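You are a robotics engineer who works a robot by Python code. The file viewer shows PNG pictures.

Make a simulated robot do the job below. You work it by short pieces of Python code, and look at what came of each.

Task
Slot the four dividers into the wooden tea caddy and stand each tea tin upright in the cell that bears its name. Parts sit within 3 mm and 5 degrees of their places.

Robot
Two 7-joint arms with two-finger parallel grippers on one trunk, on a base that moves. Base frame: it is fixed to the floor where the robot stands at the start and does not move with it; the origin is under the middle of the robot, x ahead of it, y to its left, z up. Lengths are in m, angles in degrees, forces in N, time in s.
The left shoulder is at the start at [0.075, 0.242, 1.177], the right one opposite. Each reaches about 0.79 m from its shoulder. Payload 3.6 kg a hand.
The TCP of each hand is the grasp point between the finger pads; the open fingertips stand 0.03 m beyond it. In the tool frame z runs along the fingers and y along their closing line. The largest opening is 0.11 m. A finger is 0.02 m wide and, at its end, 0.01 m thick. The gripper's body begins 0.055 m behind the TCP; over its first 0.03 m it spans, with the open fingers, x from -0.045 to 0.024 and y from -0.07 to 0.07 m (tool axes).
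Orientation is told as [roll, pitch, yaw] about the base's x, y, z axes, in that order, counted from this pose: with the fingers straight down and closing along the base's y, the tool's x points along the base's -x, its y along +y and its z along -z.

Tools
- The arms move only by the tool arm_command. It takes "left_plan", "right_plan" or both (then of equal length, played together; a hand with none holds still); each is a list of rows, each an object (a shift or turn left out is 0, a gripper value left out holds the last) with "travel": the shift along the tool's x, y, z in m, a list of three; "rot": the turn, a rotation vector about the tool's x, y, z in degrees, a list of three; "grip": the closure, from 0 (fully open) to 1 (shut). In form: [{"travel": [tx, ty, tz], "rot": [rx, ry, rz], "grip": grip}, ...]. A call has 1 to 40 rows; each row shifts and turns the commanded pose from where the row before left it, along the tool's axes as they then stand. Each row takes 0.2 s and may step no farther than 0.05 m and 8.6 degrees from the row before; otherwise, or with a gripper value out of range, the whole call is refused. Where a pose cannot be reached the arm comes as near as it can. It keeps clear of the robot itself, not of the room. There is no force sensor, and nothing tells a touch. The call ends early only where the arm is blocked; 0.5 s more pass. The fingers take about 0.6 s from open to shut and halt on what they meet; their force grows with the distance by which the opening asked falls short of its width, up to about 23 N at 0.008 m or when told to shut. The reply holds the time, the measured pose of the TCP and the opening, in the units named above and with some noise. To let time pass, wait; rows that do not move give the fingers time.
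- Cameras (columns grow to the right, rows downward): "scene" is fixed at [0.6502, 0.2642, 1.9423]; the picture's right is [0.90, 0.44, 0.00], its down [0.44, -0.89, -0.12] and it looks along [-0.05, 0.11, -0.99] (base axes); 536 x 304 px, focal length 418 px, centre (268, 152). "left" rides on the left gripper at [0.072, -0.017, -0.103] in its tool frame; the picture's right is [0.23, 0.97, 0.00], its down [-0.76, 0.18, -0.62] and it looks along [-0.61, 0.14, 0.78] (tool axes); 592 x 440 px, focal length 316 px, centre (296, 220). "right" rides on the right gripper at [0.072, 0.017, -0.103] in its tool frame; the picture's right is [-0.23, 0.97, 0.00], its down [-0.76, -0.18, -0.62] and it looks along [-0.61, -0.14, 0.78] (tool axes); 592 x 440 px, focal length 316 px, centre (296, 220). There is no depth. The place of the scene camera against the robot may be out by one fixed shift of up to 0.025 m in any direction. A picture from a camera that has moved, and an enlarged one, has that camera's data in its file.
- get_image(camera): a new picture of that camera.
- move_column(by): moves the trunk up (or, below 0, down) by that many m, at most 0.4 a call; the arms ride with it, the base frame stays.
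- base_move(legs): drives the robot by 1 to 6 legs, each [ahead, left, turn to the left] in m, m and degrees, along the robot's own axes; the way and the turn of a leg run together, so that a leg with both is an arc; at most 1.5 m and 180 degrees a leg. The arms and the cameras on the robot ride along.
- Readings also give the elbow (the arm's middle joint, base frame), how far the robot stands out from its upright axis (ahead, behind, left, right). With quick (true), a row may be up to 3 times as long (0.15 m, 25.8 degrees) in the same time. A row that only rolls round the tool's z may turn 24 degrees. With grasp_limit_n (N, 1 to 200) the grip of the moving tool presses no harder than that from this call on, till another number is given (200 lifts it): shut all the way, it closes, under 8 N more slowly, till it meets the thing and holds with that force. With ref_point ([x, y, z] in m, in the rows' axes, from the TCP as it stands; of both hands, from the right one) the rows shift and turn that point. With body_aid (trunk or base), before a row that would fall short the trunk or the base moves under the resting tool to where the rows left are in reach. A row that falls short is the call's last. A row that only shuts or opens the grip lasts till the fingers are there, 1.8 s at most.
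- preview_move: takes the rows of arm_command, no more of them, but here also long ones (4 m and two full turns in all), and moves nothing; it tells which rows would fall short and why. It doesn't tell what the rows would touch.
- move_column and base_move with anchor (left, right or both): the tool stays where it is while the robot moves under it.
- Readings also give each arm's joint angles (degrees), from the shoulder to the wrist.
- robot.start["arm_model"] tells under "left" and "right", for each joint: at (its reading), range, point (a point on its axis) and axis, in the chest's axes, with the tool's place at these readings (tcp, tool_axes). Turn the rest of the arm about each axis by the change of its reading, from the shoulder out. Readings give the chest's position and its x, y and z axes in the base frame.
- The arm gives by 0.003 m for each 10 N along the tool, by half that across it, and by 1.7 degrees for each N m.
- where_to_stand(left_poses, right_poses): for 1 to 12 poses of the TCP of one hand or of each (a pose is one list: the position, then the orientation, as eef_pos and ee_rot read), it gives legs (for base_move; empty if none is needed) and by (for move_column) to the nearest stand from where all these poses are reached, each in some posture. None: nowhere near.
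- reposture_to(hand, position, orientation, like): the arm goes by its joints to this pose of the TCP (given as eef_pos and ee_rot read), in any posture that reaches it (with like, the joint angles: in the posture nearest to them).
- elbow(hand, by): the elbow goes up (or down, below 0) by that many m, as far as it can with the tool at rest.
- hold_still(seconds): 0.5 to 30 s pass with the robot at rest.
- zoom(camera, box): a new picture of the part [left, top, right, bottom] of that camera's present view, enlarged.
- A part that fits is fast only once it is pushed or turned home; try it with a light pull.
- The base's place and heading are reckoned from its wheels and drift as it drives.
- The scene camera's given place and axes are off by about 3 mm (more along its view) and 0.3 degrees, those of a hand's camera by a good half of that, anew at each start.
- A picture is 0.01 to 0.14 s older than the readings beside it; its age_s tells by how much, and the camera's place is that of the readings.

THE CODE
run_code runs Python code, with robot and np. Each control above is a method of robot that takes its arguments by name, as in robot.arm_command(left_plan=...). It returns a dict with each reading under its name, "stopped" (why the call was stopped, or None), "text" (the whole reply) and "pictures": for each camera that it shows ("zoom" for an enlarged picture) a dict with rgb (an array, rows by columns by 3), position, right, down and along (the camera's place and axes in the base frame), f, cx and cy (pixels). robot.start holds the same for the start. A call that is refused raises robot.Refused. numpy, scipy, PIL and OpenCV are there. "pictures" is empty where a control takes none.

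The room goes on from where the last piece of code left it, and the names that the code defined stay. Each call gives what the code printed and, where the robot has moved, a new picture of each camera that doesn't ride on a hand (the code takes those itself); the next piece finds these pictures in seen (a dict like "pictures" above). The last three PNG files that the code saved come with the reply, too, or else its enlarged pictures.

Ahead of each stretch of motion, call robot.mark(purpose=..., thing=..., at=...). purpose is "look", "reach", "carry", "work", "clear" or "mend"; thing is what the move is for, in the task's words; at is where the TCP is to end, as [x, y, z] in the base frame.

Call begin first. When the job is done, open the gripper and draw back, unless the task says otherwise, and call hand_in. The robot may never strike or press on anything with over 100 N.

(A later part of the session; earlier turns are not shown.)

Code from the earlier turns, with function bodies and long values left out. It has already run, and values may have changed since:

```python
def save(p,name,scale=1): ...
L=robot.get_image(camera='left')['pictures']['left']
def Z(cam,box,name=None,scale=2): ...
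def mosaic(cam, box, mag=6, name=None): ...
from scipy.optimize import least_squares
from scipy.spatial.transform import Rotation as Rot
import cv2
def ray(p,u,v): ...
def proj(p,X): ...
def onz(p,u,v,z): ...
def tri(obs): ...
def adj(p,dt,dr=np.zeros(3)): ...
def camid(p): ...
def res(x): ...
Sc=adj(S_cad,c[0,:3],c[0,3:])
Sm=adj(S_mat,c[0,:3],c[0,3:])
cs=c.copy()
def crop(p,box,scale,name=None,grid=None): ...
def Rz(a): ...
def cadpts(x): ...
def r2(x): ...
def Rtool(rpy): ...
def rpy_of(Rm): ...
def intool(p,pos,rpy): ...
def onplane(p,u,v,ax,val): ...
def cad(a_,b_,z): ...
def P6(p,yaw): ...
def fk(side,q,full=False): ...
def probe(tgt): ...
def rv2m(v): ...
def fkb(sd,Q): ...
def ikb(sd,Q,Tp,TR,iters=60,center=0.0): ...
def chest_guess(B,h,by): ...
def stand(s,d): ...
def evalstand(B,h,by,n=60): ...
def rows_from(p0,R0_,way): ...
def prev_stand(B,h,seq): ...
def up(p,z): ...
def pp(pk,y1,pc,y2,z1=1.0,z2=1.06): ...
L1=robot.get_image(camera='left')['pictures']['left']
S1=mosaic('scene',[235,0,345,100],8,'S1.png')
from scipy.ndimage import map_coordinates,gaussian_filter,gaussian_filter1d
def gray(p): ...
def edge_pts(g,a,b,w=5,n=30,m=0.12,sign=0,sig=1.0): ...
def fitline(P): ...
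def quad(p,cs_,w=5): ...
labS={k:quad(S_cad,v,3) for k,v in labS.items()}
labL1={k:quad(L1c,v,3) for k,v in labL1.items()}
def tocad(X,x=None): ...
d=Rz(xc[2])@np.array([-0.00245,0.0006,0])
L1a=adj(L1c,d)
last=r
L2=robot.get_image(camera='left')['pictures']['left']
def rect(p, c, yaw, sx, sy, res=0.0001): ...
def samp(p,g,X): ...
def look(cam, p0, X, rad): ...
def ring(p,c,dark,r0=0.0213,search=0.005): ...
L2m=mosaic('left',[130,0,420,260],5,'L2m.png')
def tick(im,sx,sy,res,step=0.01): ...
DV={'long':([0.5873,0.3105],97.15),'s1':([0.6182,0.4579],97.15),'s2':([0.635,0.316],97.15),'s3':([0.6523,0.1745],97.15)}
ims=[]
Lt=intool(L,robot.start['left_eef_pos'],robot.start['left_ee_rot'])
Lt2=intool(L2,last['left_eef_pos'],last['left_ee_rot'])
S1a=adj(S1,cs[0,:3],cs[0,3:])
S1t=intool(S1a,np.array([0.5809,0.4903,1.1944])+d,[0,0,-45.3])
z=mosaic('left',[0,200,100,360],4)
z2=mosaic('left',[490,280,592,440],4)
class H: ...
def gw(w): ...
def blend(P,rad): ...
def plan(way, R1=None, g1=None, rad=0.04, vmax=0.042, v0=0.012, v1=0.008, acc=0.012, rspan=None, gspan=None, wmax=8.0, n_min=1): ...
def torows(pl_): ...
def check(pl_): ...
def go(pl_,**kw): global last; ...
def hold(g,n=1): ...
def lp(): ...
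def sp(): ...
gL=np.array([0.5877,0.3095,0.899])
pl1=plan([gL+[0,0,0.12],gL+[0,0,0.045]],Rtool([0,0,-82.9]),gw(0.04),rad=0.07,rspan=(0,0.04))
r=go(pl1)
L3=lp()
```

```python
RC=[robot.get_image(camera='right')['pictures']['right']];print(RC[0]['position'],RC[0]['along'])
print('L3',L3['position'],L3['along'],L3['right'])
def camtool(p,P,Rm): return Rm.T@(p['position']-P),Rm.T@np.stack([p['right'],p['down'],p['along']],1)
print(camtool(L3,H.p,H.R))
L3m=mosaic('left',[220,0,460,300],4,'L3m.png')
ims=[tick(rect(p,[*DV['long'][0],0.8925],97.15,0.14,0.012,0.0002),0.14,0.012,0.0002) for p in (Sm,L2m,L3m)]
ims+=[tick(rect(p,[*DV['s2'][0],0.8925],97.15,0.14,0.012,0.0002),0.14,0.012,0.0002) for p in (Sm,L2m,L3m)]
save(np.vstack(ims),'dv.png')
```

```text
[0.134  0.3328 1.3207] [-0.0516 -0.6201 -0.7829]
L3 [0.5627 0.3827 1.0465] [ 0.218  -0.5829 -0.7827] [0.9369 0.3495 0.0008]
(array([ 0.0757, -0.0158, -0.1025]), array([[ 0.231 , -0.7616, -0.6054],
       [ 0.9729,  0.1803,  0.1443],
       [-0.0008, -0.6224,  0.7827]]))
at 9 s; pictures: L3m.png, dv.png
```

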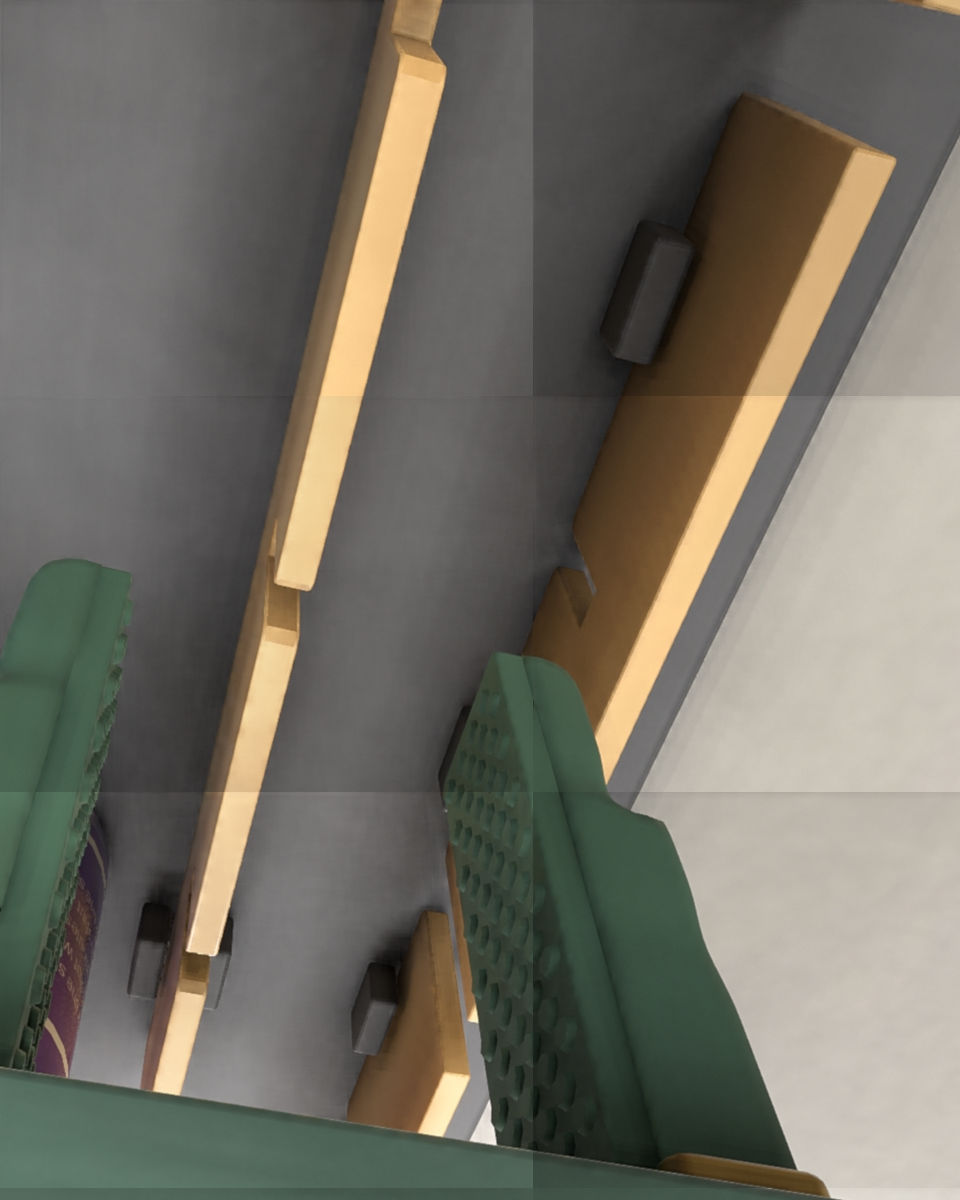

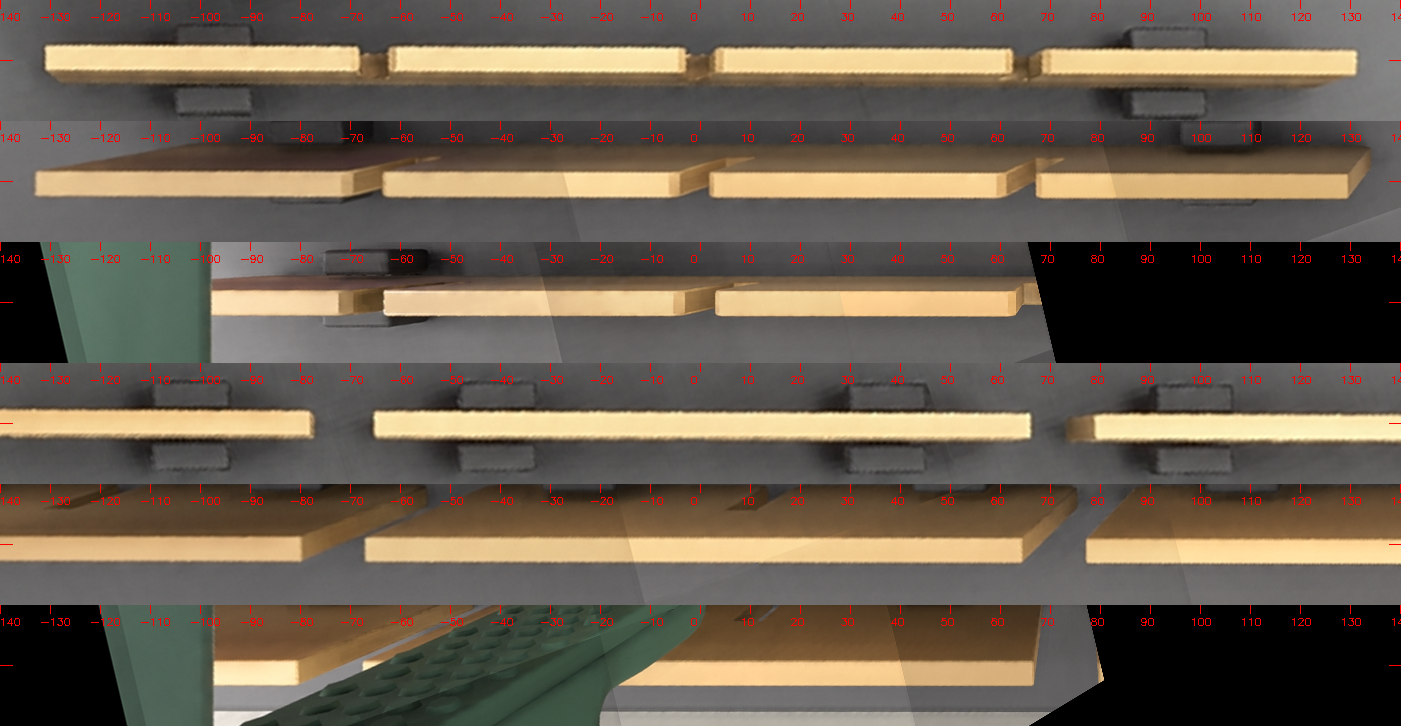

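```python
Ms=[np.stack([q[k] for k in('right','down','along')],1) for q in (Lt,Lt2,intool(L3,r['left_eef_pos'],r['left_ee_rot']),intool(L1,[0.5809,0.4903,1.1944],[0,0,-45.3]))]
U,_,Vt=np.linalg.svd(np.mean(Ms,0));HE_R=U@Vt;HE_p=np.array([0.072,-0.017,-0.103]);print(HE_R)
def tcam(p,P=np.zeros(3),Rm=np.eye(3)):
    q=dict(p);q['position']=P+Rm@HE_p;M=Rm@HE_R;q['right'],q['down'],q['along']=M[:,0],M[:,1],M[:,2];return q
zs=[];ims=[]
for uv in [(57,279),(183,297),(439,333),(529,346),(252,143),(345,164)]:
    p=robot.zoom(camera='left',box=[max(0,min(uv[0]-49,592-98)),uv[1]-36.5,max(0,min(uv[0]-49,592-98))+98,uv[1]+36.5])['pictures']['zoom'];zs.append(p)
    u=int((uv[0]-296)*p['f']/316.1+p['cx']);ims.append(crop(p,(u-110,110,u+110,330),2))
save(np.vstack([np.hstack([i['rgb'] for i in ims[:3]]),np.hstack([i['rgb'] for i in ims[3:]])]),'scr.png');scr=ims
```

```text
[[ 0.2272 -0.7611 -0.6076]
 [ 0.9739  0.1766  0.1429]
 [-0.0014 -0.6242  0.7813]]
at 9 s; pictures: scr.png
```

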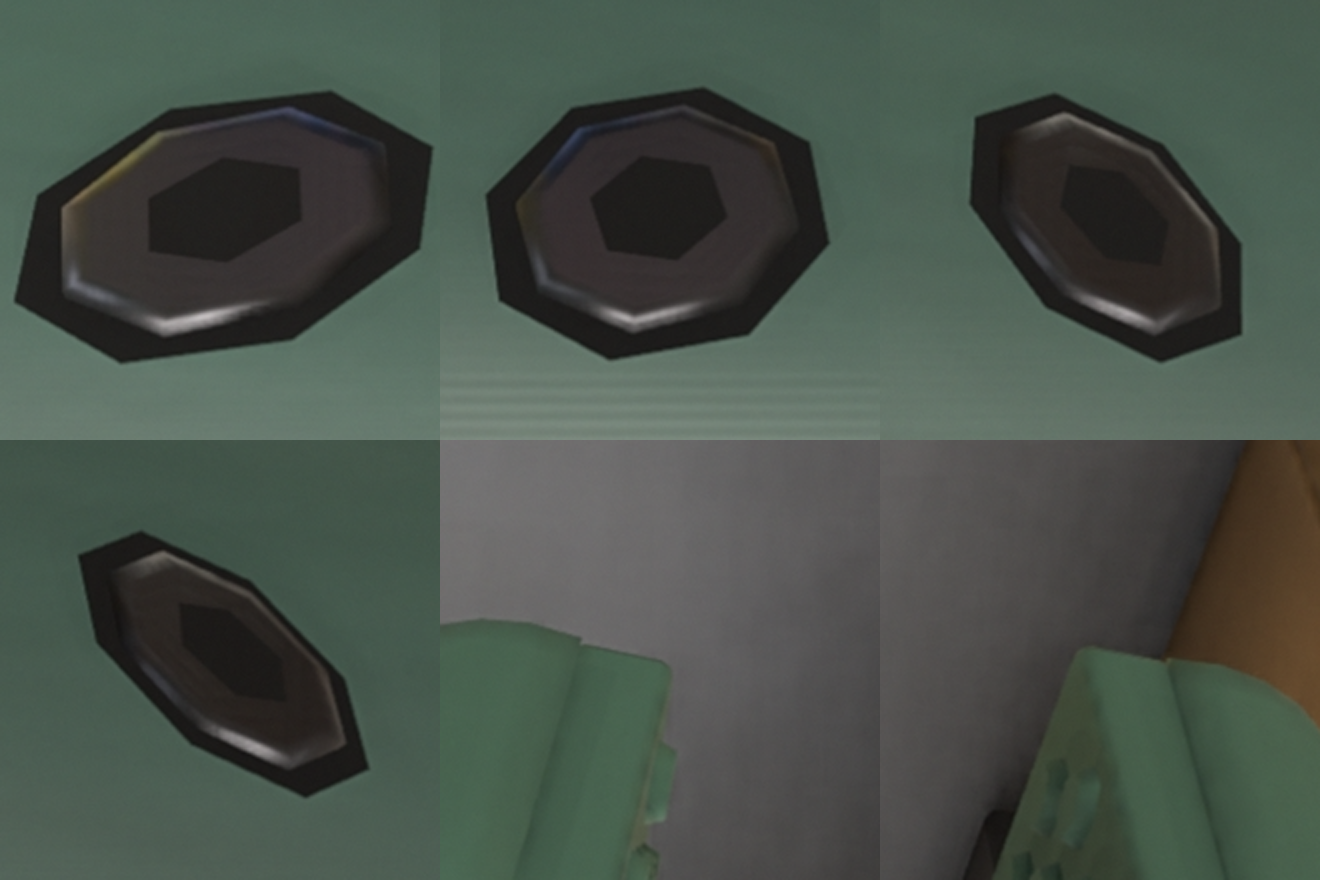

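```python
def diagc(a,c,b,d):
    h=lambda p:np.r_[p,1.];x=np.cross(np.cross(h(a),h(c)),np.cross(h(b),h(d)));return x[:2]/x[2]
cen=[diagc((332,90),(120,363),(433,147),(15,301)),diagc((704,87),(610,360),(486,195),(829,242))-[440,0],diagc((1056,93),(1163,362),(975,117),(1243,334))-[880,0],diagc((142,530),(306,798),(78,555),(369,769))-[0,440]]
for xx in (0.022,0.024):
    P=np.array([onplane(tcam(p),*uv,0,xx) for p,uv in zip(scr,cen)]);print((P*1000).round(2),(P[0]+P[3])*500,(P[1]+P[2])*500)
for zz in (0.026,0.028,0.03):
    a_=onplane(tcam(scr[4]),582-440,643-440,2,zz);b_=onplane(tcam(scr[5]),1167-880,659-440,2,zz);print('seam',a_*1000,b_*1000,(a_+b_)*500)
    a_=onplane(tcam(scr[4]),672-440,661-440,2,zz);b_=onplane(tcam(scr[5]),1080-880,644-440,2,zz);print('pad',a_*1000,b_*1000,(a_+b_)*500)
```

```text
[[ 22.   -47.29 -66.88]
 [ 22.   -26.31 -66.96]
 [ 22.    24.7  -67.2 ]
 [ 22.    45.61 -67.28]] [ 22.      -0.8379 -67.0825] [ 22.      -0.8015 -67.0835]
[[ 24.   -46.08 -68.32]
 [ 24.   -25.93 -68.4 ]
 [ 24.    23.04 -68.64]
 [ 24.    43.11 -68.71]] [ 24.      -1.4844 -68.5192] [ 24.      -1.4495 -68.5201]
seam [  9.3081 -24.7801  26.    ] [ 9.3159 23.4451 26.    ] [ 9.312  -0.6675 26.    ]
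pad [  9.3525 -21.5102  26.    ] [ 9.1743 20.0244 26.    ] [ 9.2634 -0.7429 26.    ]
seam [  8.3361 -24.9007  28.    ] [ 8.344  24.0721 28.    ] [ 8.3401 -0.4143 28.    ]
pad [  8.3812 -21.5801  28.    ] [ 8.2003 20.5984 28.    ] [ 8.2908 -0.4908 28.    ]
seam [  7.3641 -25.0213  30.    ] [ 7.3722 24.6992 30.    ] [ 7.3682 -0.1611 30.    ]
pad [  7.41   -21.6501  30.    ] [ 7.2262 21.1725 30.    ] [ 7.3181 -0.2388 30.    ]
at 9 s; pictures: none, as the robot has not moved
```

```python
def seg_meas(p,g,A,B,n,w,sign=0,sig=1.0):
    # for n points along the 3D segment AB: the point, the found edge pixel and the image normal
    a,b=proj(p,A),proj(p,B);d=(b-a)/np.linalg.norm(b-a);nn=np.array([-d[1],d[0]]);s=np.arange(-w,w+0.01,0.25);out=[]
    Hh,Ww=g.shape
    for t in (np.arange(n)+.5)/n:
        X=A+(B-A)*t;c=proj(p,X)
        if not(w<c[0]<Ww-w and w<c[1]<Hh-w): continue
        Xs=c+np.array([-1.5,-.5,.5,1.5])[:,None,None]*d+s[None,:,None]*nn
        pr=map_coordinates(g,[Xs[...,1]-.5,Xs[...,0]-.5],order=1,mode='nearest').mean(0)
        gr=gaussian_filter1d(pr,sig*4,order=1,mode='nearest')*4
        gr=np.abs(gr) if sign==0 else gr*sign
        i=int(np.argmax(gr*(1-0.3*(s/w)**2)))
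        while 0<i<len(s)-1 and gr[i+1]>gr[i]: i+=1
        while 0<i<len(s)-1 and gr[i-1]>gr[i]: i-=1
        if 0<i<len(s)-1 and gr[i]>0.8:
            o=0.5*(gr[i-1]-gr[i+1])/(gr[i-1]-2*gr[i]+gr[i+1]-1e-9);out.append((t,c+(s[i]+o*0.25)*nn,nn))
    return out
def fit_edges(views,model,x0,sig0,ws=(14,6,3),verbose=True,name=None,show=0):
    # model(x) -> list of (A,B,n,polarity) or per-view lists; polarity: 3D point on the bright side, or None
    x=np.array(x0,float);x00=x.copy();sig0=np.array(sig0,float);gs=[gray(p) for p in views]
    for w in ws:
        M=[]
        for vi,(p,g) in enumerate(zip(views,gs)):
            for si,(A,B,n,br) in enumerate(model(x,vi)):
                sg=0
                if br is not None:
                    a,b,c=proj(p,A),proj(p,B),proj(p,br);d_=b-a;sg=np.sign(-d_[1]*(c-a)[0]+d_[0]*(c-a)[1])
                for t,uv,nn in seg_meas(p,g,A,B,n,w,sg): M.append((vi,si,t,*uv,*nn))
        M=np.array(M);VI=M[:,0].astype(int);SI=M[:,1].astype(int)
        def rs(x):
            e=np.zeros(len(M))
            for vi,p in enumerate(views):
                k=VI==vi;S=model(x,vi);A=np.array([s[0] for s in S])[SI[k]];B=np.array([s[1] for s in S])[SI[k]]
                e[k]=((proj(p,A+(B-A)*M[k,2:3])-M[k,3:5])*M[k,5:7]).sum(1)
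            return e
        fs=max(0.5,w/6)
        def rr(x):
            e=rs(x)/fs;return np.r_[np.sign(e)*np.sqrt(np.log1p(e*e)),(x-x00)/sig0]
        x=least_squares(rr,x,x_scale=np.minimum(sig0,np.where(sig0>0.05,0.2,0.001))).x
    e=rs(x)
    if verbose: print('n',len(e),'inl',(np.abs(e)<1).sum(),'med',np.median(np.abs(e)).round(2))
    fit_edges.res=(VI,SI,e)
    if name:
        p=views[show];im=p['rgb'].copy()
        for A,B,n,br in model(x,show):
            a,b=(proj(p,A)-.5)*16,(proj(p,B)-.5)*16;cv2.line(im,tuple(map(int,a)),tuple(map(int,b)),(0,255,255),1,cv2.LINE_AA,4)
        for m,ee in zip(M[VI==show],e[VI==show]):
            if abs(ee)>=1: cv2.circle(im,(int(m[3]),int(m[4])),2,(255,0,0),-1)
        save(im,name)
    return x
PIT=0.065
def pose6(x): return np.array(x[:3]),Rot.from_euler('xyz',x[3:6],degrees=True).as_matrix()
def long_model(x,vi=0,segs=(-2,-1,0),xlim=(-0.09,0.06)):
    # in tool axes: origin at the middle of the top face, z down
    t,Rm=pose6(x);P=lambda a,b,c=0:t+Rm@np.array([a,b,c]);h=x[6]/2;nw=x[7];S=[]
    for k in segs:
        a,b=max(k*PIT+0.007,xlim[0]),min((k+1)*PIT-0.007,xlim[1])
        for sg in(-1,1): S.append((P(a,sg*h),P(b,sg*h),20,P(a,0)))
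    for k in segs:
        for a,s_ in((k*PIT+nw,1),((k+1)*PIT-nw,-1)):
            if xlim[0]<a<xlim[1]+0.005: S.append((P(a,-h*.7),P(a,h*.7),8,P(a+s_*0.01,0) if s_<0 else None))
    return S
T3=tcam(L3m)
for uv in [(296,583),(281,643),(205,950),(192,993),(420,78)]: print(onplane(T3,*uv,2,0.0477)*1000)
save(np.vstack([tick(rect(T3,[0,0,0.0477],0,0.07,0.008,0.0001),0.07,0.008,0.0001)]),'dv.png')
```

```text
[ 2.1233 -1.538  47.7   ]
[-6.6901 -1.5604 47.7   ]
[-62.6908  -1.5866  47.7   ]
[-72.4885  -1.9679  47.7   ]
[58.6838 -1.6157 47.7   ]
at 9 s; pictures: dv.png
```

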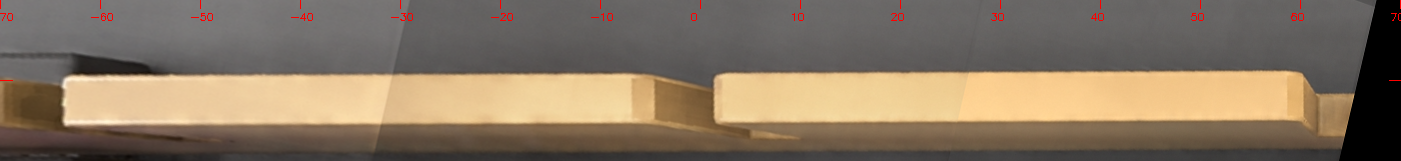

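```python
def tl(d): return H.p+H.R@np.array(d,float)
tg=tl([-0.002,-0.00115,0.0437])
pl2=plan([tg],None,gw(0.016),vmax=0.02,v0=0.008,v1=0.005,acc=0.008)
pl2+= [(pl2[-1][0],pl2[-1][1],1.0)]
r=go(pl2)
L4=lp();save(L4,'L4.png',2);L4m=mosaic('left',[220,0,460,300],4,'L4m.png');P4=(H.p.copy(),H.R.copy())
```

```text
rows 5 t=10.9 pos [0.587, 0.3077, 0.8997] rot [-0.1, 0.1, -82.7] err(mm) [ 0.2  0.3 -0.6] erot [0.09 0.11 0.2 ] w 0.0044 stopped None
   q [-35.9, 112.1, 12.2, 91.9, 125.5, -66.0, 24.4] elbow [0.555, 0.5504, 1.2458] chest [0.0139, 0.5972, 1.1799]
at 11 s; pictures: scene, L4.png, L4m.png
```

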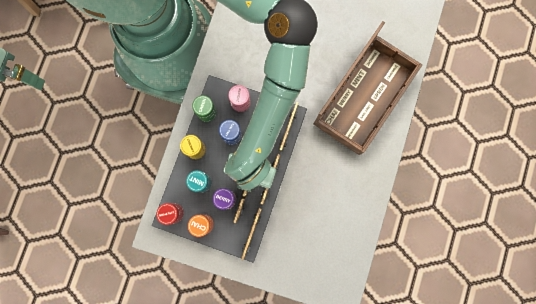

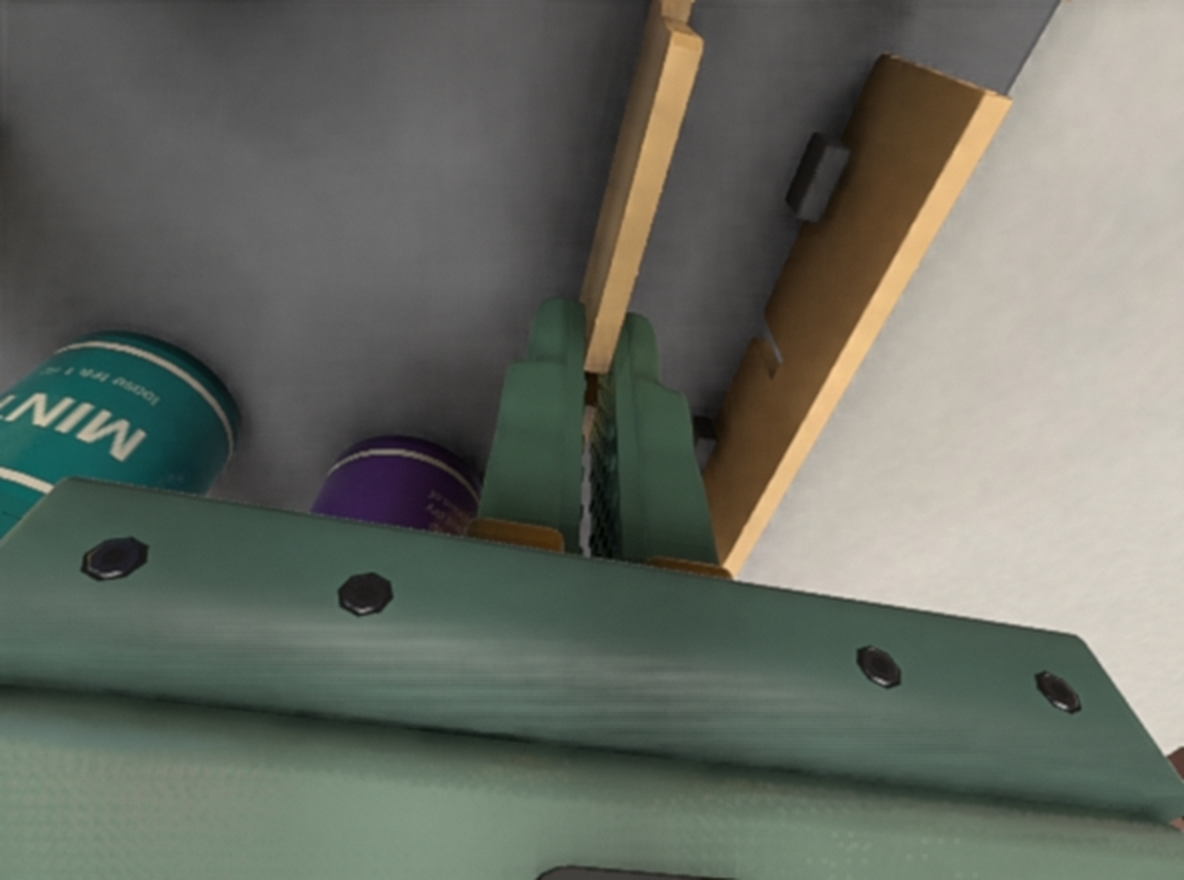

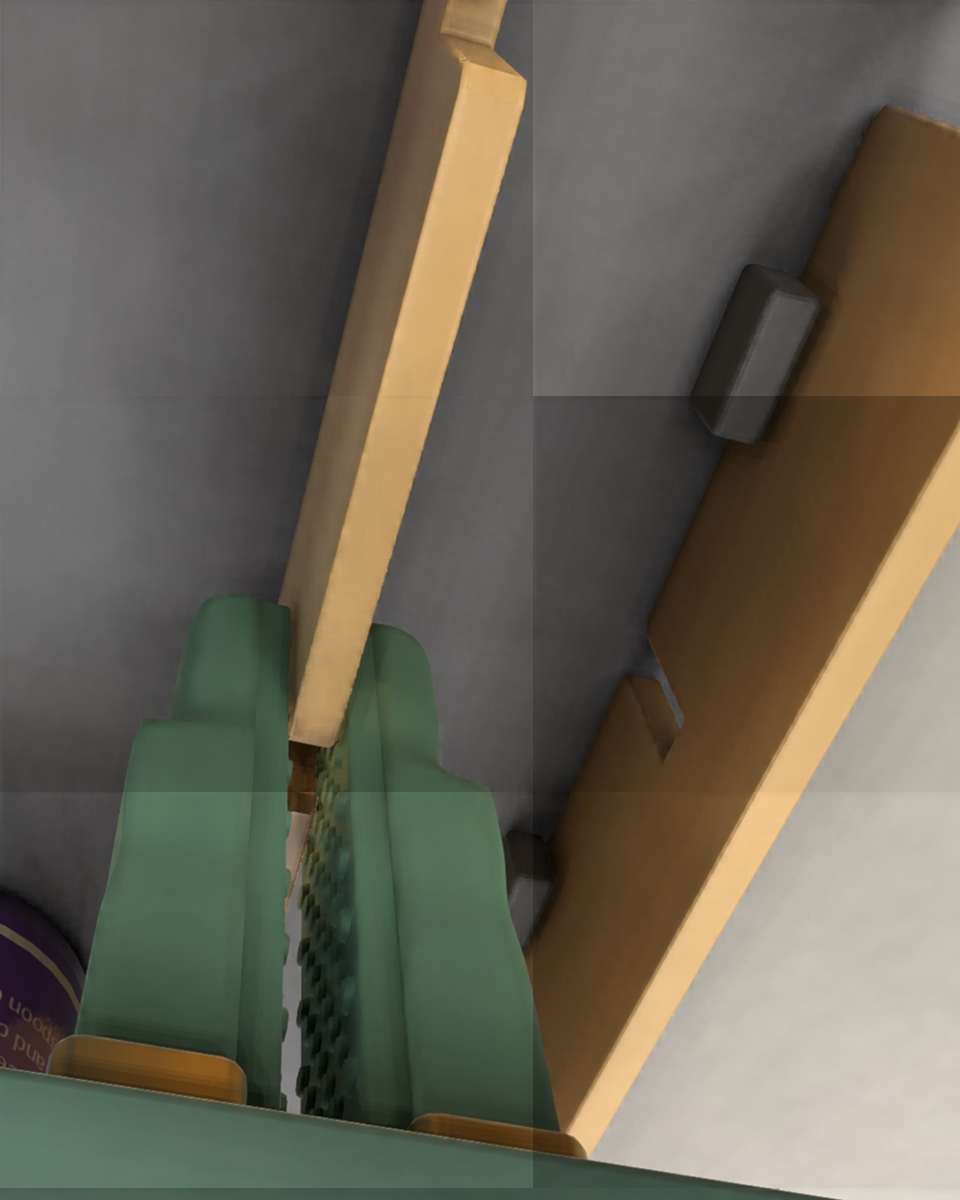

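```python
print(H.p)
tgt=np.array([0.764,0.6258,0.963])
way=[up(H.p,1.01),[0.66,0.44,1.055],up(tgt,1.055),tgt]
pl3=plan(way,Rtool([0,0,-98.4]),None,rad=[0.075,0.08,0.055],rspan=(0.05,0.09),v0=0.008,v1=0.006,acc=0.01)
for p,R_,g in pl3:
    e=[tocad(p+R_@np.array([s_*0.131,0,0.052])) for s_ in(1,-1)];print(p.round(3),rpy_of(R_)[2].round(1),e[0].round(3),e[1].round(3))
print(check(pl3))
```

```text
[0.5868 0.3074 0.9003]
[0.587 0.307 0.913] -82.9 [-0.164 -0.218  0.861] [-0.094 -0.47   0.861]
[0.587 0.307 0.935] -82.9 [-0.164 -0.218  0.883] [-0.094 -0.47   0.883]
[0.589 0.311 0.966] -83.3 [-0.162 -0.214  0.914] [-0.094 -0.467  0.914]
[0.597 0.326 1.001] -84.4 [-0.153 -0.197  0.949] [-0.09  -0.451  0.949]
[0.613 0.355 1.025] -86.0 [-0.138 -0.165  0.973] [-0.082 -0.421  0.973]
[0.632 0.389 1.037] -87.8 [-0.12  -0.128  0.985] [-0.072 -0.385  0.985]
[0.651 0.424 1.046] -89.8 [-0.102 -0.09   0.994] [-0.063 -0.349  0.994]
[0.671 0.459 1.052] -91.8 [-0.083 -0.051  1.   ] [-0.053 -0.312  1.   ]
[0.691 0.495 1.055] -93.8 [-0.064 -0.013  1.003] [-0.043 -0.274  1.003]
[0.711 0.531 1.055] -95.6 [-0.045  0.026  1.003] [-0.033 -0.236  1.003]
[0.731 0.566 1.055] -97.1 [-0.027  0.064  1.003] [-0.021 -0.198  1.003]
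[0.75  0.601 1.05 ] -98.2 [-0.01   0.102  0.998] [-0.01  -0.16   0.998]
[0.762 0.623 1.023] -98.4 [-0.001  0.125  0.971] [-0.001 -0.137  0.971]
[0.764 0.626 0.994] -98.4 [-0.     0.128  0.942] [-0.    -0.134  0.942]
[0.764 0.626 0.974] -98.4 [-0.     0.128  0.922] [-0.    -0.134  0.922]
[0.764 0.626 0.963] -98.4 [-0.     0.128  0.911] [-0.    -0.134  0.911]
every row is in reach
at 11 s; pictures: scene
```

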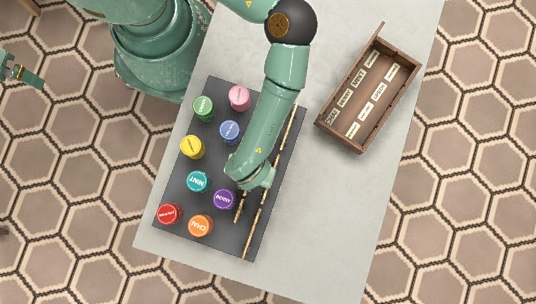

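```python
robot.mark(purpose='carry',thing='long divider',at=[0.764,0.626,0.902])
r=go(pl3)
L5=lp();save(L5,'L5.png',2);L5m=mosaic('left',[100,0,520,310],3,'L5m.png');P5=(H.p.copy(),H.R.copy())
S5=mosaic('scene',[305,15,430,162],6,'S5.png')
```

```text
rows 16 t=14.5 pos [0.7647, 0.6266, 0.9648] rot [-0.1, -0.1, -98.5] err(mm) [0.7 0.8 1.8] erot [-0.08  0.11 -0.1 ] w 0.0044 stopped None
   q [63.6, 119.2, -86.3, 75.9, 137.6, -80.9, -41.3] elbow [0.5208, 0.758, 1.2478] chest [0.0148, 0.5973, 1.179]
at 15 s; pictures: scene, L5.png, L5m.png, S5.png
```

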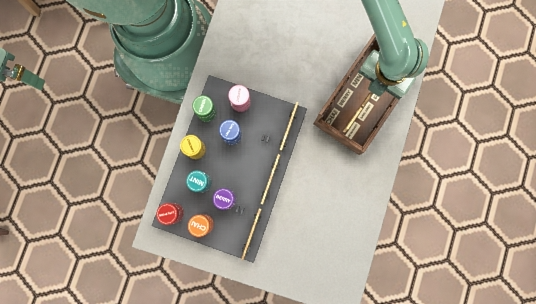

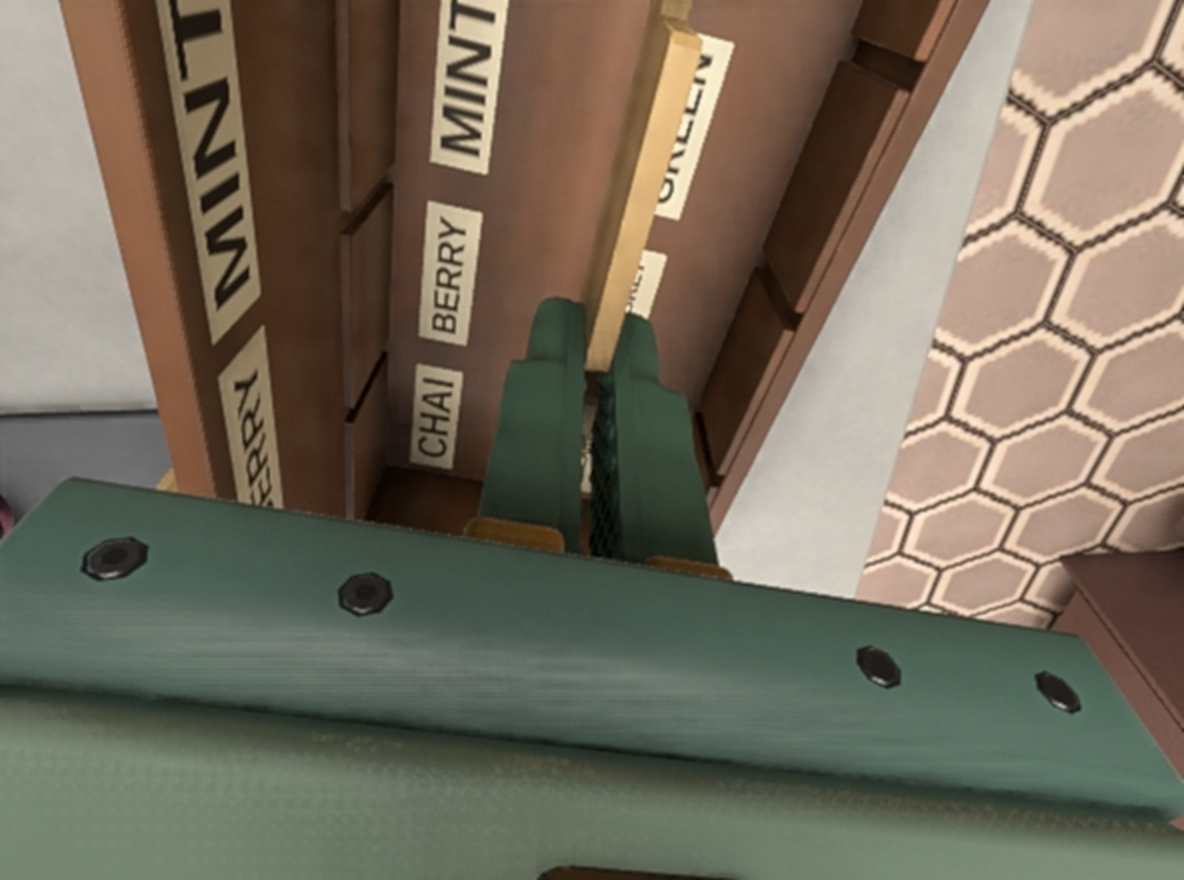

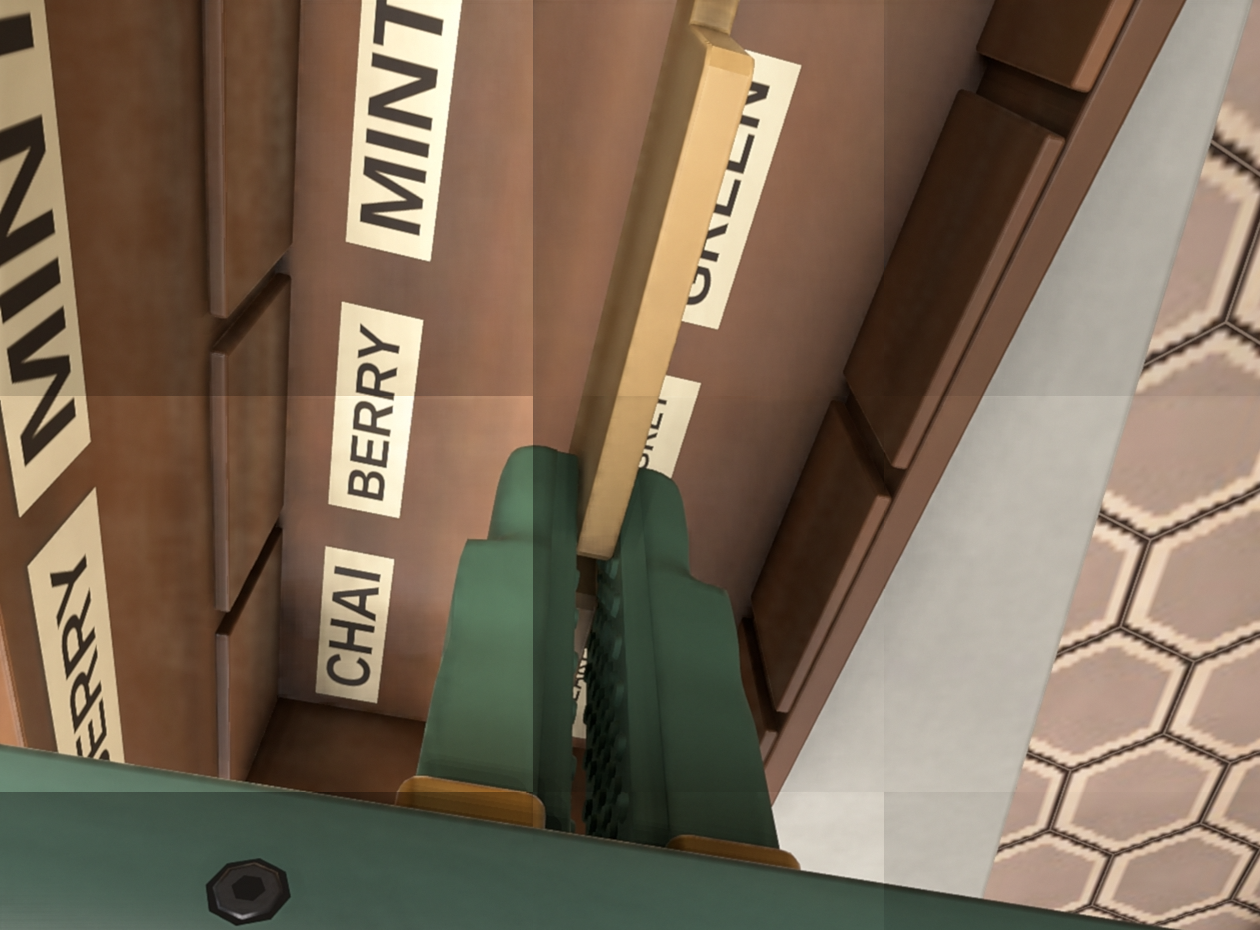

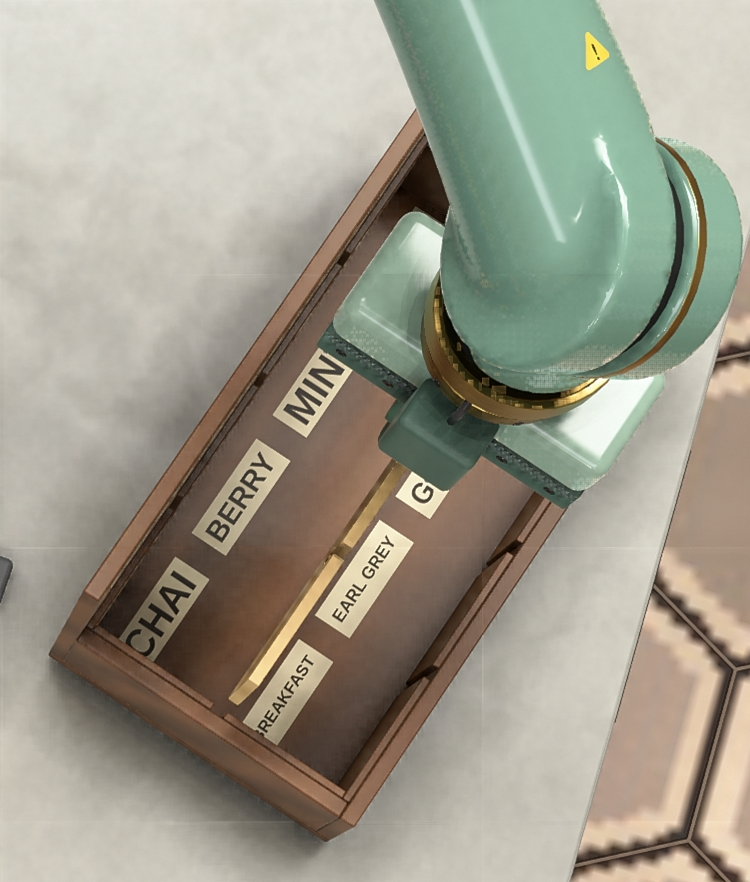

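```python
CD=dict(la=-0.010,lw=0.0181,ll=0.0522,ai=0.0627,aw=0.0660,ao=0.0728,bi=0.1280,bw=0.1310,bo=0.1382,h=0.046,hb=0.123,sw=0.0034)
CELL={'chai':(-1,-2),'berry':(-1,-1),'mint':(-1,0),'jas':(-1,1),'break':(1,-2),'earl':(1,-1),'green':(1,0),'camo':(1,1)}
def cellc(k): i,j=CELL[k];return np.array([i*PIT/2,(j+.5)*PIT,0])
def cad_segs(D,labels=(),walls=(),slots=(),nl=10):
    S=[];V=lambda *a:np.array(a,float)
    for k in labels:
        c=cellc(k)+[D['la'],0,0];w,l=D['lw']/2,D['ll']/2
        for s_ in(-1,1):
            S.append((c+[s_*w,-l*.9,0],c+[s_*w,l*.9,0],2*nl,c));S.append((c+[-w*.8,s_*l,0],c+[w*.8,s_*l,0],nl,c))
    h=D['h']
    for k in walls:
        if k=='far_o': S.append((V(D['ao'],-.13,h),V(D['ao'],.13,h),80,V(.2,0,h)))
        if k=='far_w': S.append((V(D['aw'],-.125,h),V(D['aw'],.125,h),0,None))
        if k in('far_i','near_i'):
            s_=1 if k=='far_i' else -1
            for j in(-2,-1,0,1): S.append((V(s_*D['ai'],j*PIT+.007,h),V(s_*D['ai'],(j+1)*PIT-.007,h),16,V(s_*0.2,0,h)))
        if k=='board_o': S.append((V(-D['ao'],-.13,D['hb']),V(-D['ao'],.13,D['hb']),80,None))
        if k in('R_o','L_o'):
            s_=1 if k=='L_o' else -1;S.append((V(-.06,s_*D['bo'],h),V(.06,s_*D['bo'],h),40,None))
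    for (s_,j,e) in slots:   # side, slot index, which flank: its upright edge at the liner's face
        if s_ in(-1,1): S.append((V(s_*D['ai'],j*PIT+e*D['sw'],0.004),V(s_*D['ai'],j*PIT+e*D['sw'],h-0.003),14,V(s_*D['ai'],j*PIT+e*0.02,h/2)))
    return [s for s in S if s[2]>0]
def xf(S,t,Rm): return [(t+Rm@A,t+Rm@B,n,None if br is None else t+Rm@br) for A,B,n,br in S]
def cad_in_tool(t,Rm,P,Rt_): return Rt_.T@(t-P),Rt_.T@Rm
def pert(t,Rm,x): return t+Rm@np.array(x[:3]),Rm@rv2m(np.radians(x[3:6]))
T5=tcam(L5m)
t5,R5=cad_in_tool(np.array([0.764,0.6258,0.8515]),Rz(-8.38),*P5)
lab5=['chai','berry','mint','green','earl']
x=fit_edges([T5],lambda x,vi:xf(cad_segs(CD,['chai','berry','mint']),*pert(t5,R5,x)),np.zeros(6),[.005,.005,.005,1,1,1],ws=(20,10,4,2.5),name='fit.png');print(x)
t5,R5=pert(t5,R5,x)
sl5=[(s_,j,e) for s_ in(-1,1) for j in(-1,0,1) for e in(-1,1)]
x=fit_edges([T5],lambda x,vi:xf(cad_segs(CD,lab5,['far_o','far_i','near_i'],sl5),*pert(t5,R5,x)),np.zeros(6),[.005,.005,.005,1,1,1],ws=(4,2.5),name='fit.png');print(x)
t5,R5=pert(t5,R5,x);print(t5,R5)
```

```text
n 166 inl 166 med 0.07
[-0.0026 -0.0009  0.001   0.0991 -0.1711  0.1442]
n 527 inl 381 med 0.51
[ 0.     -0.0002  0.0005  0.249  -0.2931 -0.0266]
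[-0.0011 -0.0026  0.11  ] [[ 0.0024  1.     -0.0061]
 [ 1.     -0.0024 -0.0081]
 [-0.0081 -0.0061 -0.9999]]
at 15 s; pictures: fit.png
```

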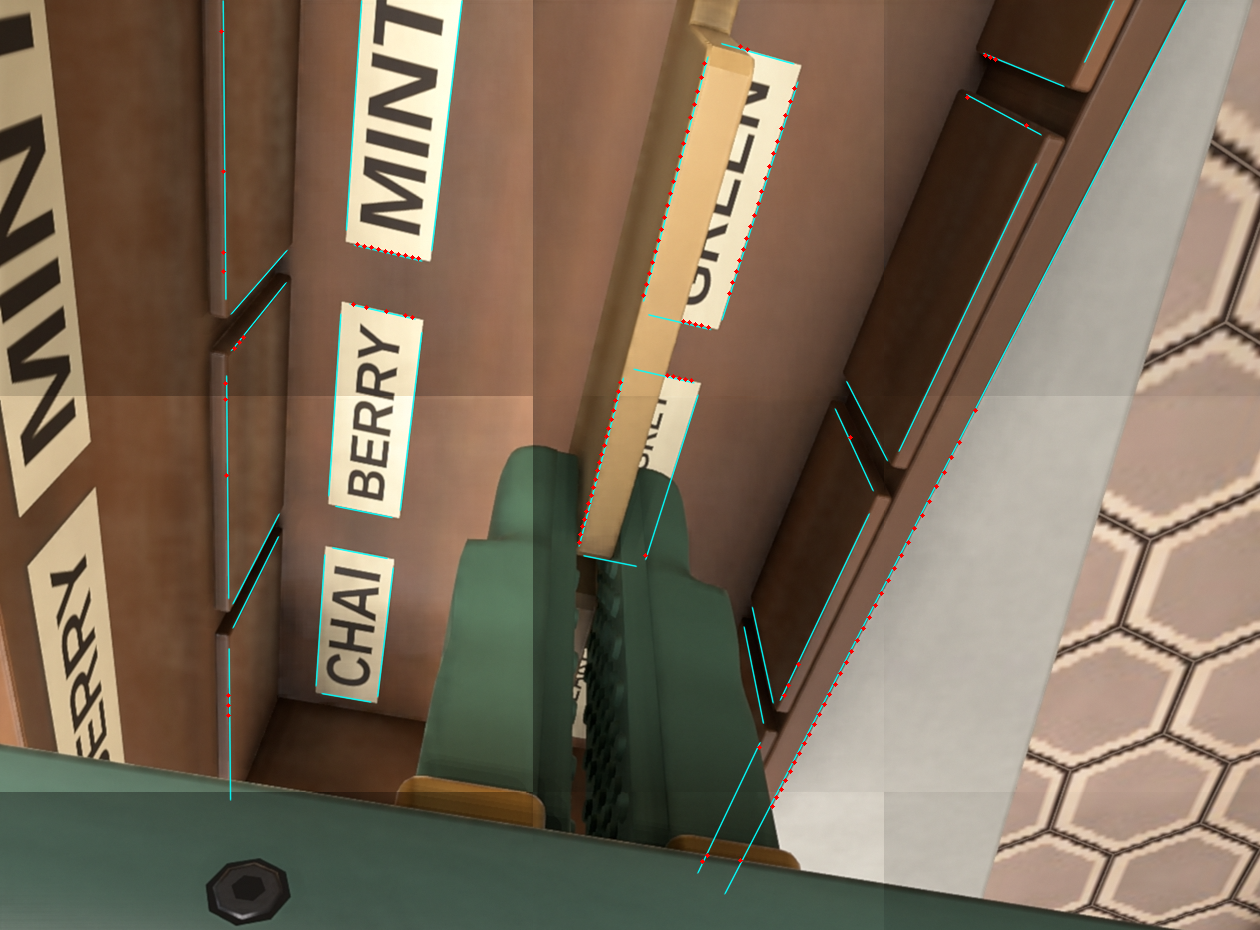

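```python
def labsegs(D,spec,nl=10):
    S=[]
    for k,which in spec.items():
        s=cad_segs(D,[k],nl=nl) # order: -a, -b, +a, +b
        S+=[s[i] for i in which]
    return S
ALL=[0,1,2,3]
spec5={'chai':ALL,'berry':ALL,'mint':ALL,'green':[1,2,3],'earl':[2,3]}
specS={k:ALL for k in('berry','mint','jas','earl','green','camo')};specS['chai']=[3];specS['break']=[3]
spec1={k:ALL for k in('break','earl','green','camo')}
views=[T5,L1a,Sc];specs=[spec5,spec1,specS]
poses=[(t5,R5),(np.array([0.7644,0.6285,0.851]),Rz(-8.38)),(np.array([0.7644,0.6285,0.8487]),Rz(-8.38))]
def pnp(p,uv,X,t,Rm):
    s=least_squares(lambda x:np.r_[(proj(p,X@pert(t,Rm,x)[1].T+pert(t,Rm,x)[0])-uv).ravel(),x[3:]/0.5],np.zeros(6),x_scale=[1e-3]*3+[.1]*3);return pert(t,Rm,s.x)
def labcorn(k): c=cellc(k)+[CD['la'],0,0];w,l=CD['lw']/2,CD['ll']/2;return c+np.array([[-w,l,0],[w,l,0],[w,-l,0],[-w,-l,0]])
poses[1]=pnp(L1a,np.vstack(list(labL1.values())),np.vstack([labcorn(k) for k in labL1]),*poses[1])
poses[2]=pnp(Sc,np.vstack(list(labS.values())),np.vstack([labcorn(k) for k in labS]),*poses[2])
for i in range(3):
    x=fit_edges([views[i]],lambda x,vi:xf(labsegs(CD,specs[i]),*pert(*poses[i],x)),np.zeros(6),[.005,.005,.005,.5,.5,.5],ws=(4,2.5));poses[i]=pert(*poses[i],x);print(poses[i][0],np.degrees(Rot.from_matrix(poses[i][1] if i else poses[i][1]@np.array([[0,1,0],[1,0,0],[0,0,-1]])).as_rotvec()))
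def incad(p,t,Rm):
    q=dict(p);q['position']=Rm.T@(p['position']-t)
    for k in('right','down','along'): q[k]=Rm.T@p[k]
    return q
V5,V1,VS=[incad(v,*ps_) for v,ps_ in zip(views,poses)]
print(V5['position'],V1['position'],VS['position'])
ims=[rect(V,[0,0,0.0445],90,0.145,0.08,0.0002) for V in (V5,VS)]
save(np.vstack([tick(i,0.145,0.08,0.0002) for i in ims]),'dv.png')
```

```text
n 215 inl 213 med 0.07
[-0.001  -0.0026  0.1106] [-0.3078  0.0452 -0.1669]
n 240 inl 240 med 0.04
[0.7619 0.6275 0.853 ] [-0.0601 -0.6172 -8.3972]
n 380 inl 380 med 0.05
[0.7636 0.6252 0.8582] [ 0.0506 -0.1875 -8.3761]
[-0.013   0.0733  0.2136] [-0.2241 -0.1297  0.446 ] [-0.0501 -0.3783  1.081 ]
at 15 s; pictures: dv.png
```

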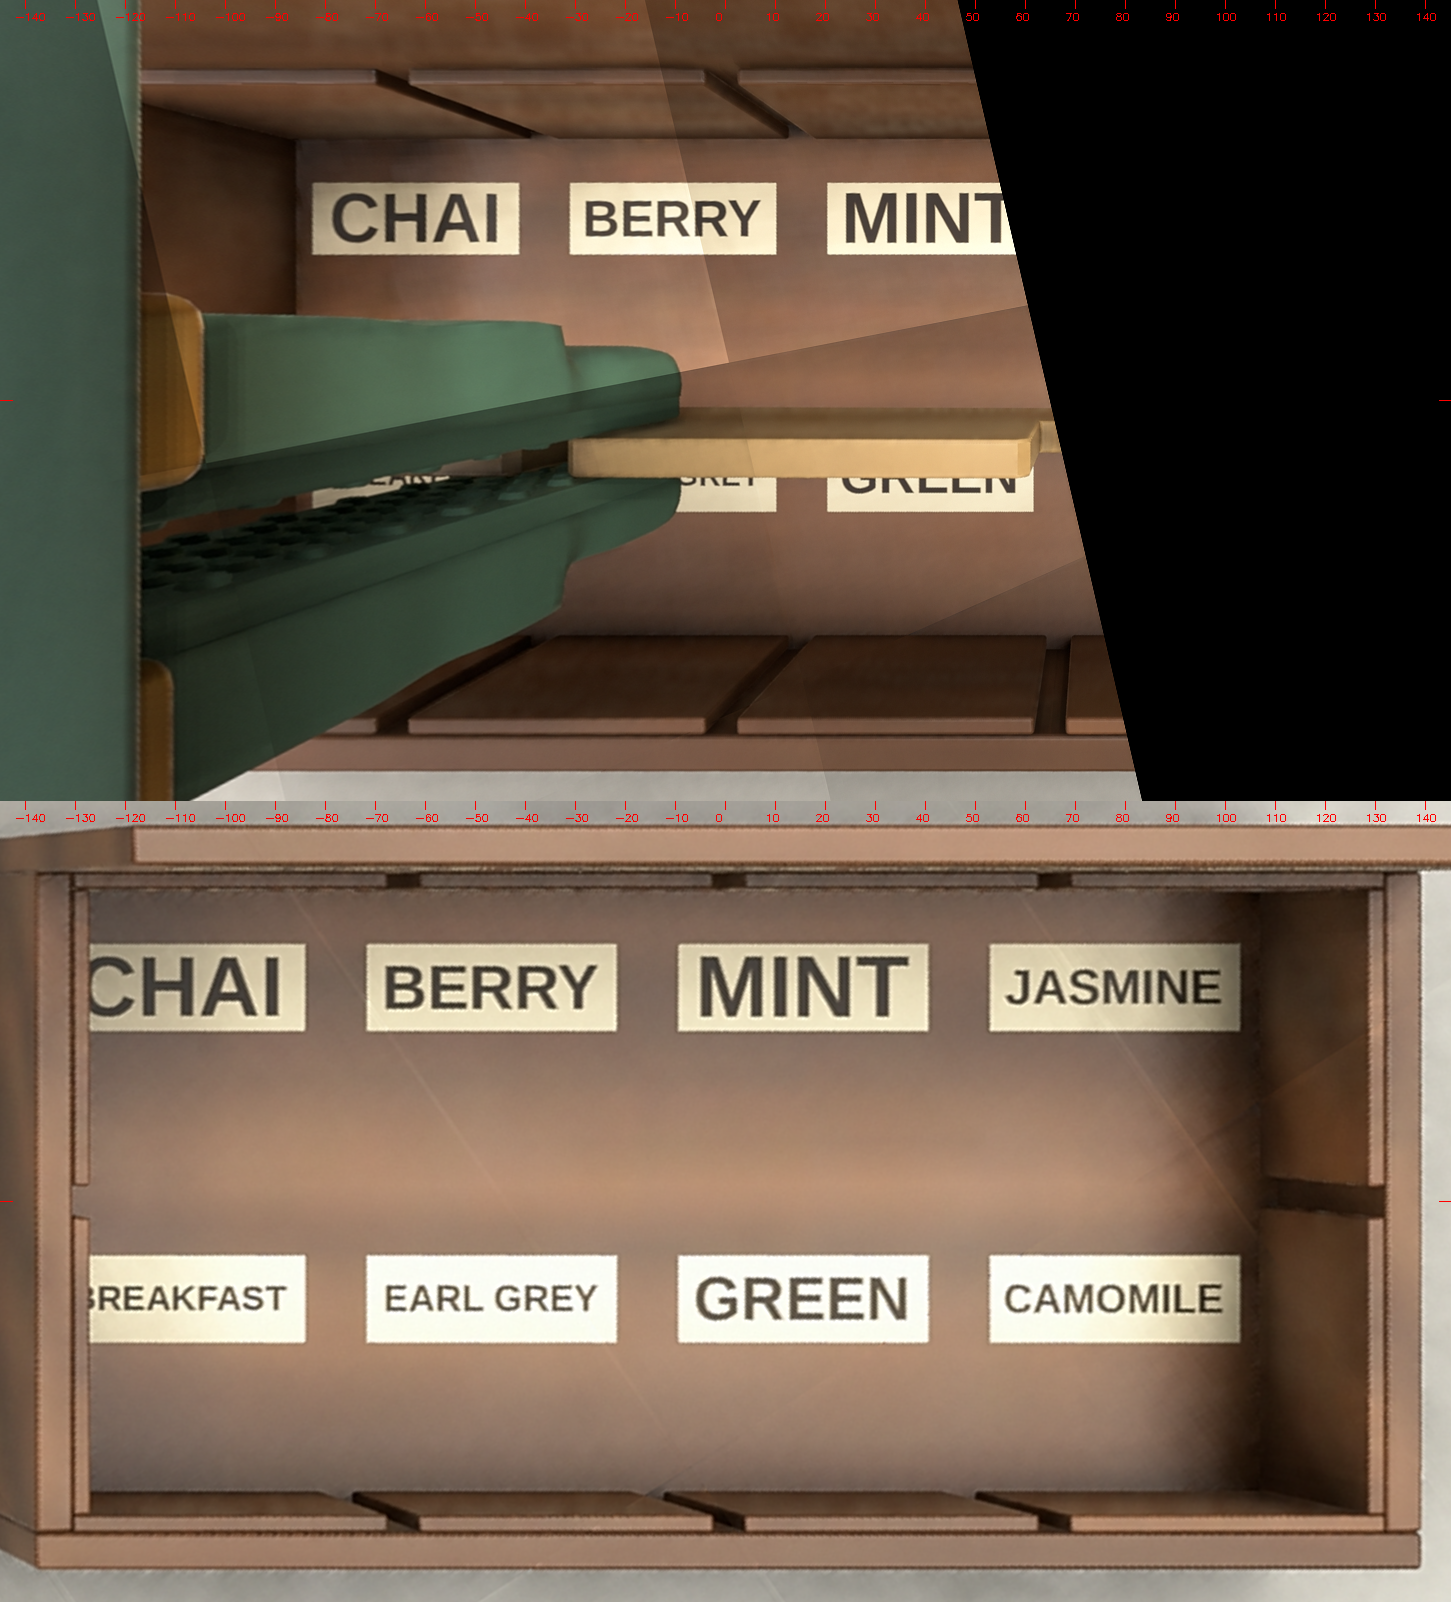

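```python
CD.update(h=0.0463,ai=0.0628,aw=0.0659,ao=0.0729)
def long_segs(Hd=0.046):
    V=lambda *a:np.array(a,float);h=0.0025
    return [(V(.012,-h,0),V(.057,-h,0),30,V(.03,0,0)),(V(.012,h,0),V(.057,h,0),30,None),(V(.012,-h,Hd),V(.06,-h,Hd),30,None)]
L5z=mosaic('left',[270,0,380,215],6,'L5z.png');T5z=tcam(L5z);T4=tcam(L4m)
ims=[tick(rect(T,[0.03,0,0.0040],0,0.04,0.012,0.00006),0.04,0.012,0.00006) for T in (T4,T5z)]
save(np.vstack(ims),'dv.png')
S5z=Z('scene',[330,118,366,142],'S5z.png',2)
```

```text
at 15 s; pictures: L5z.png, dv.png, S5z.png
```

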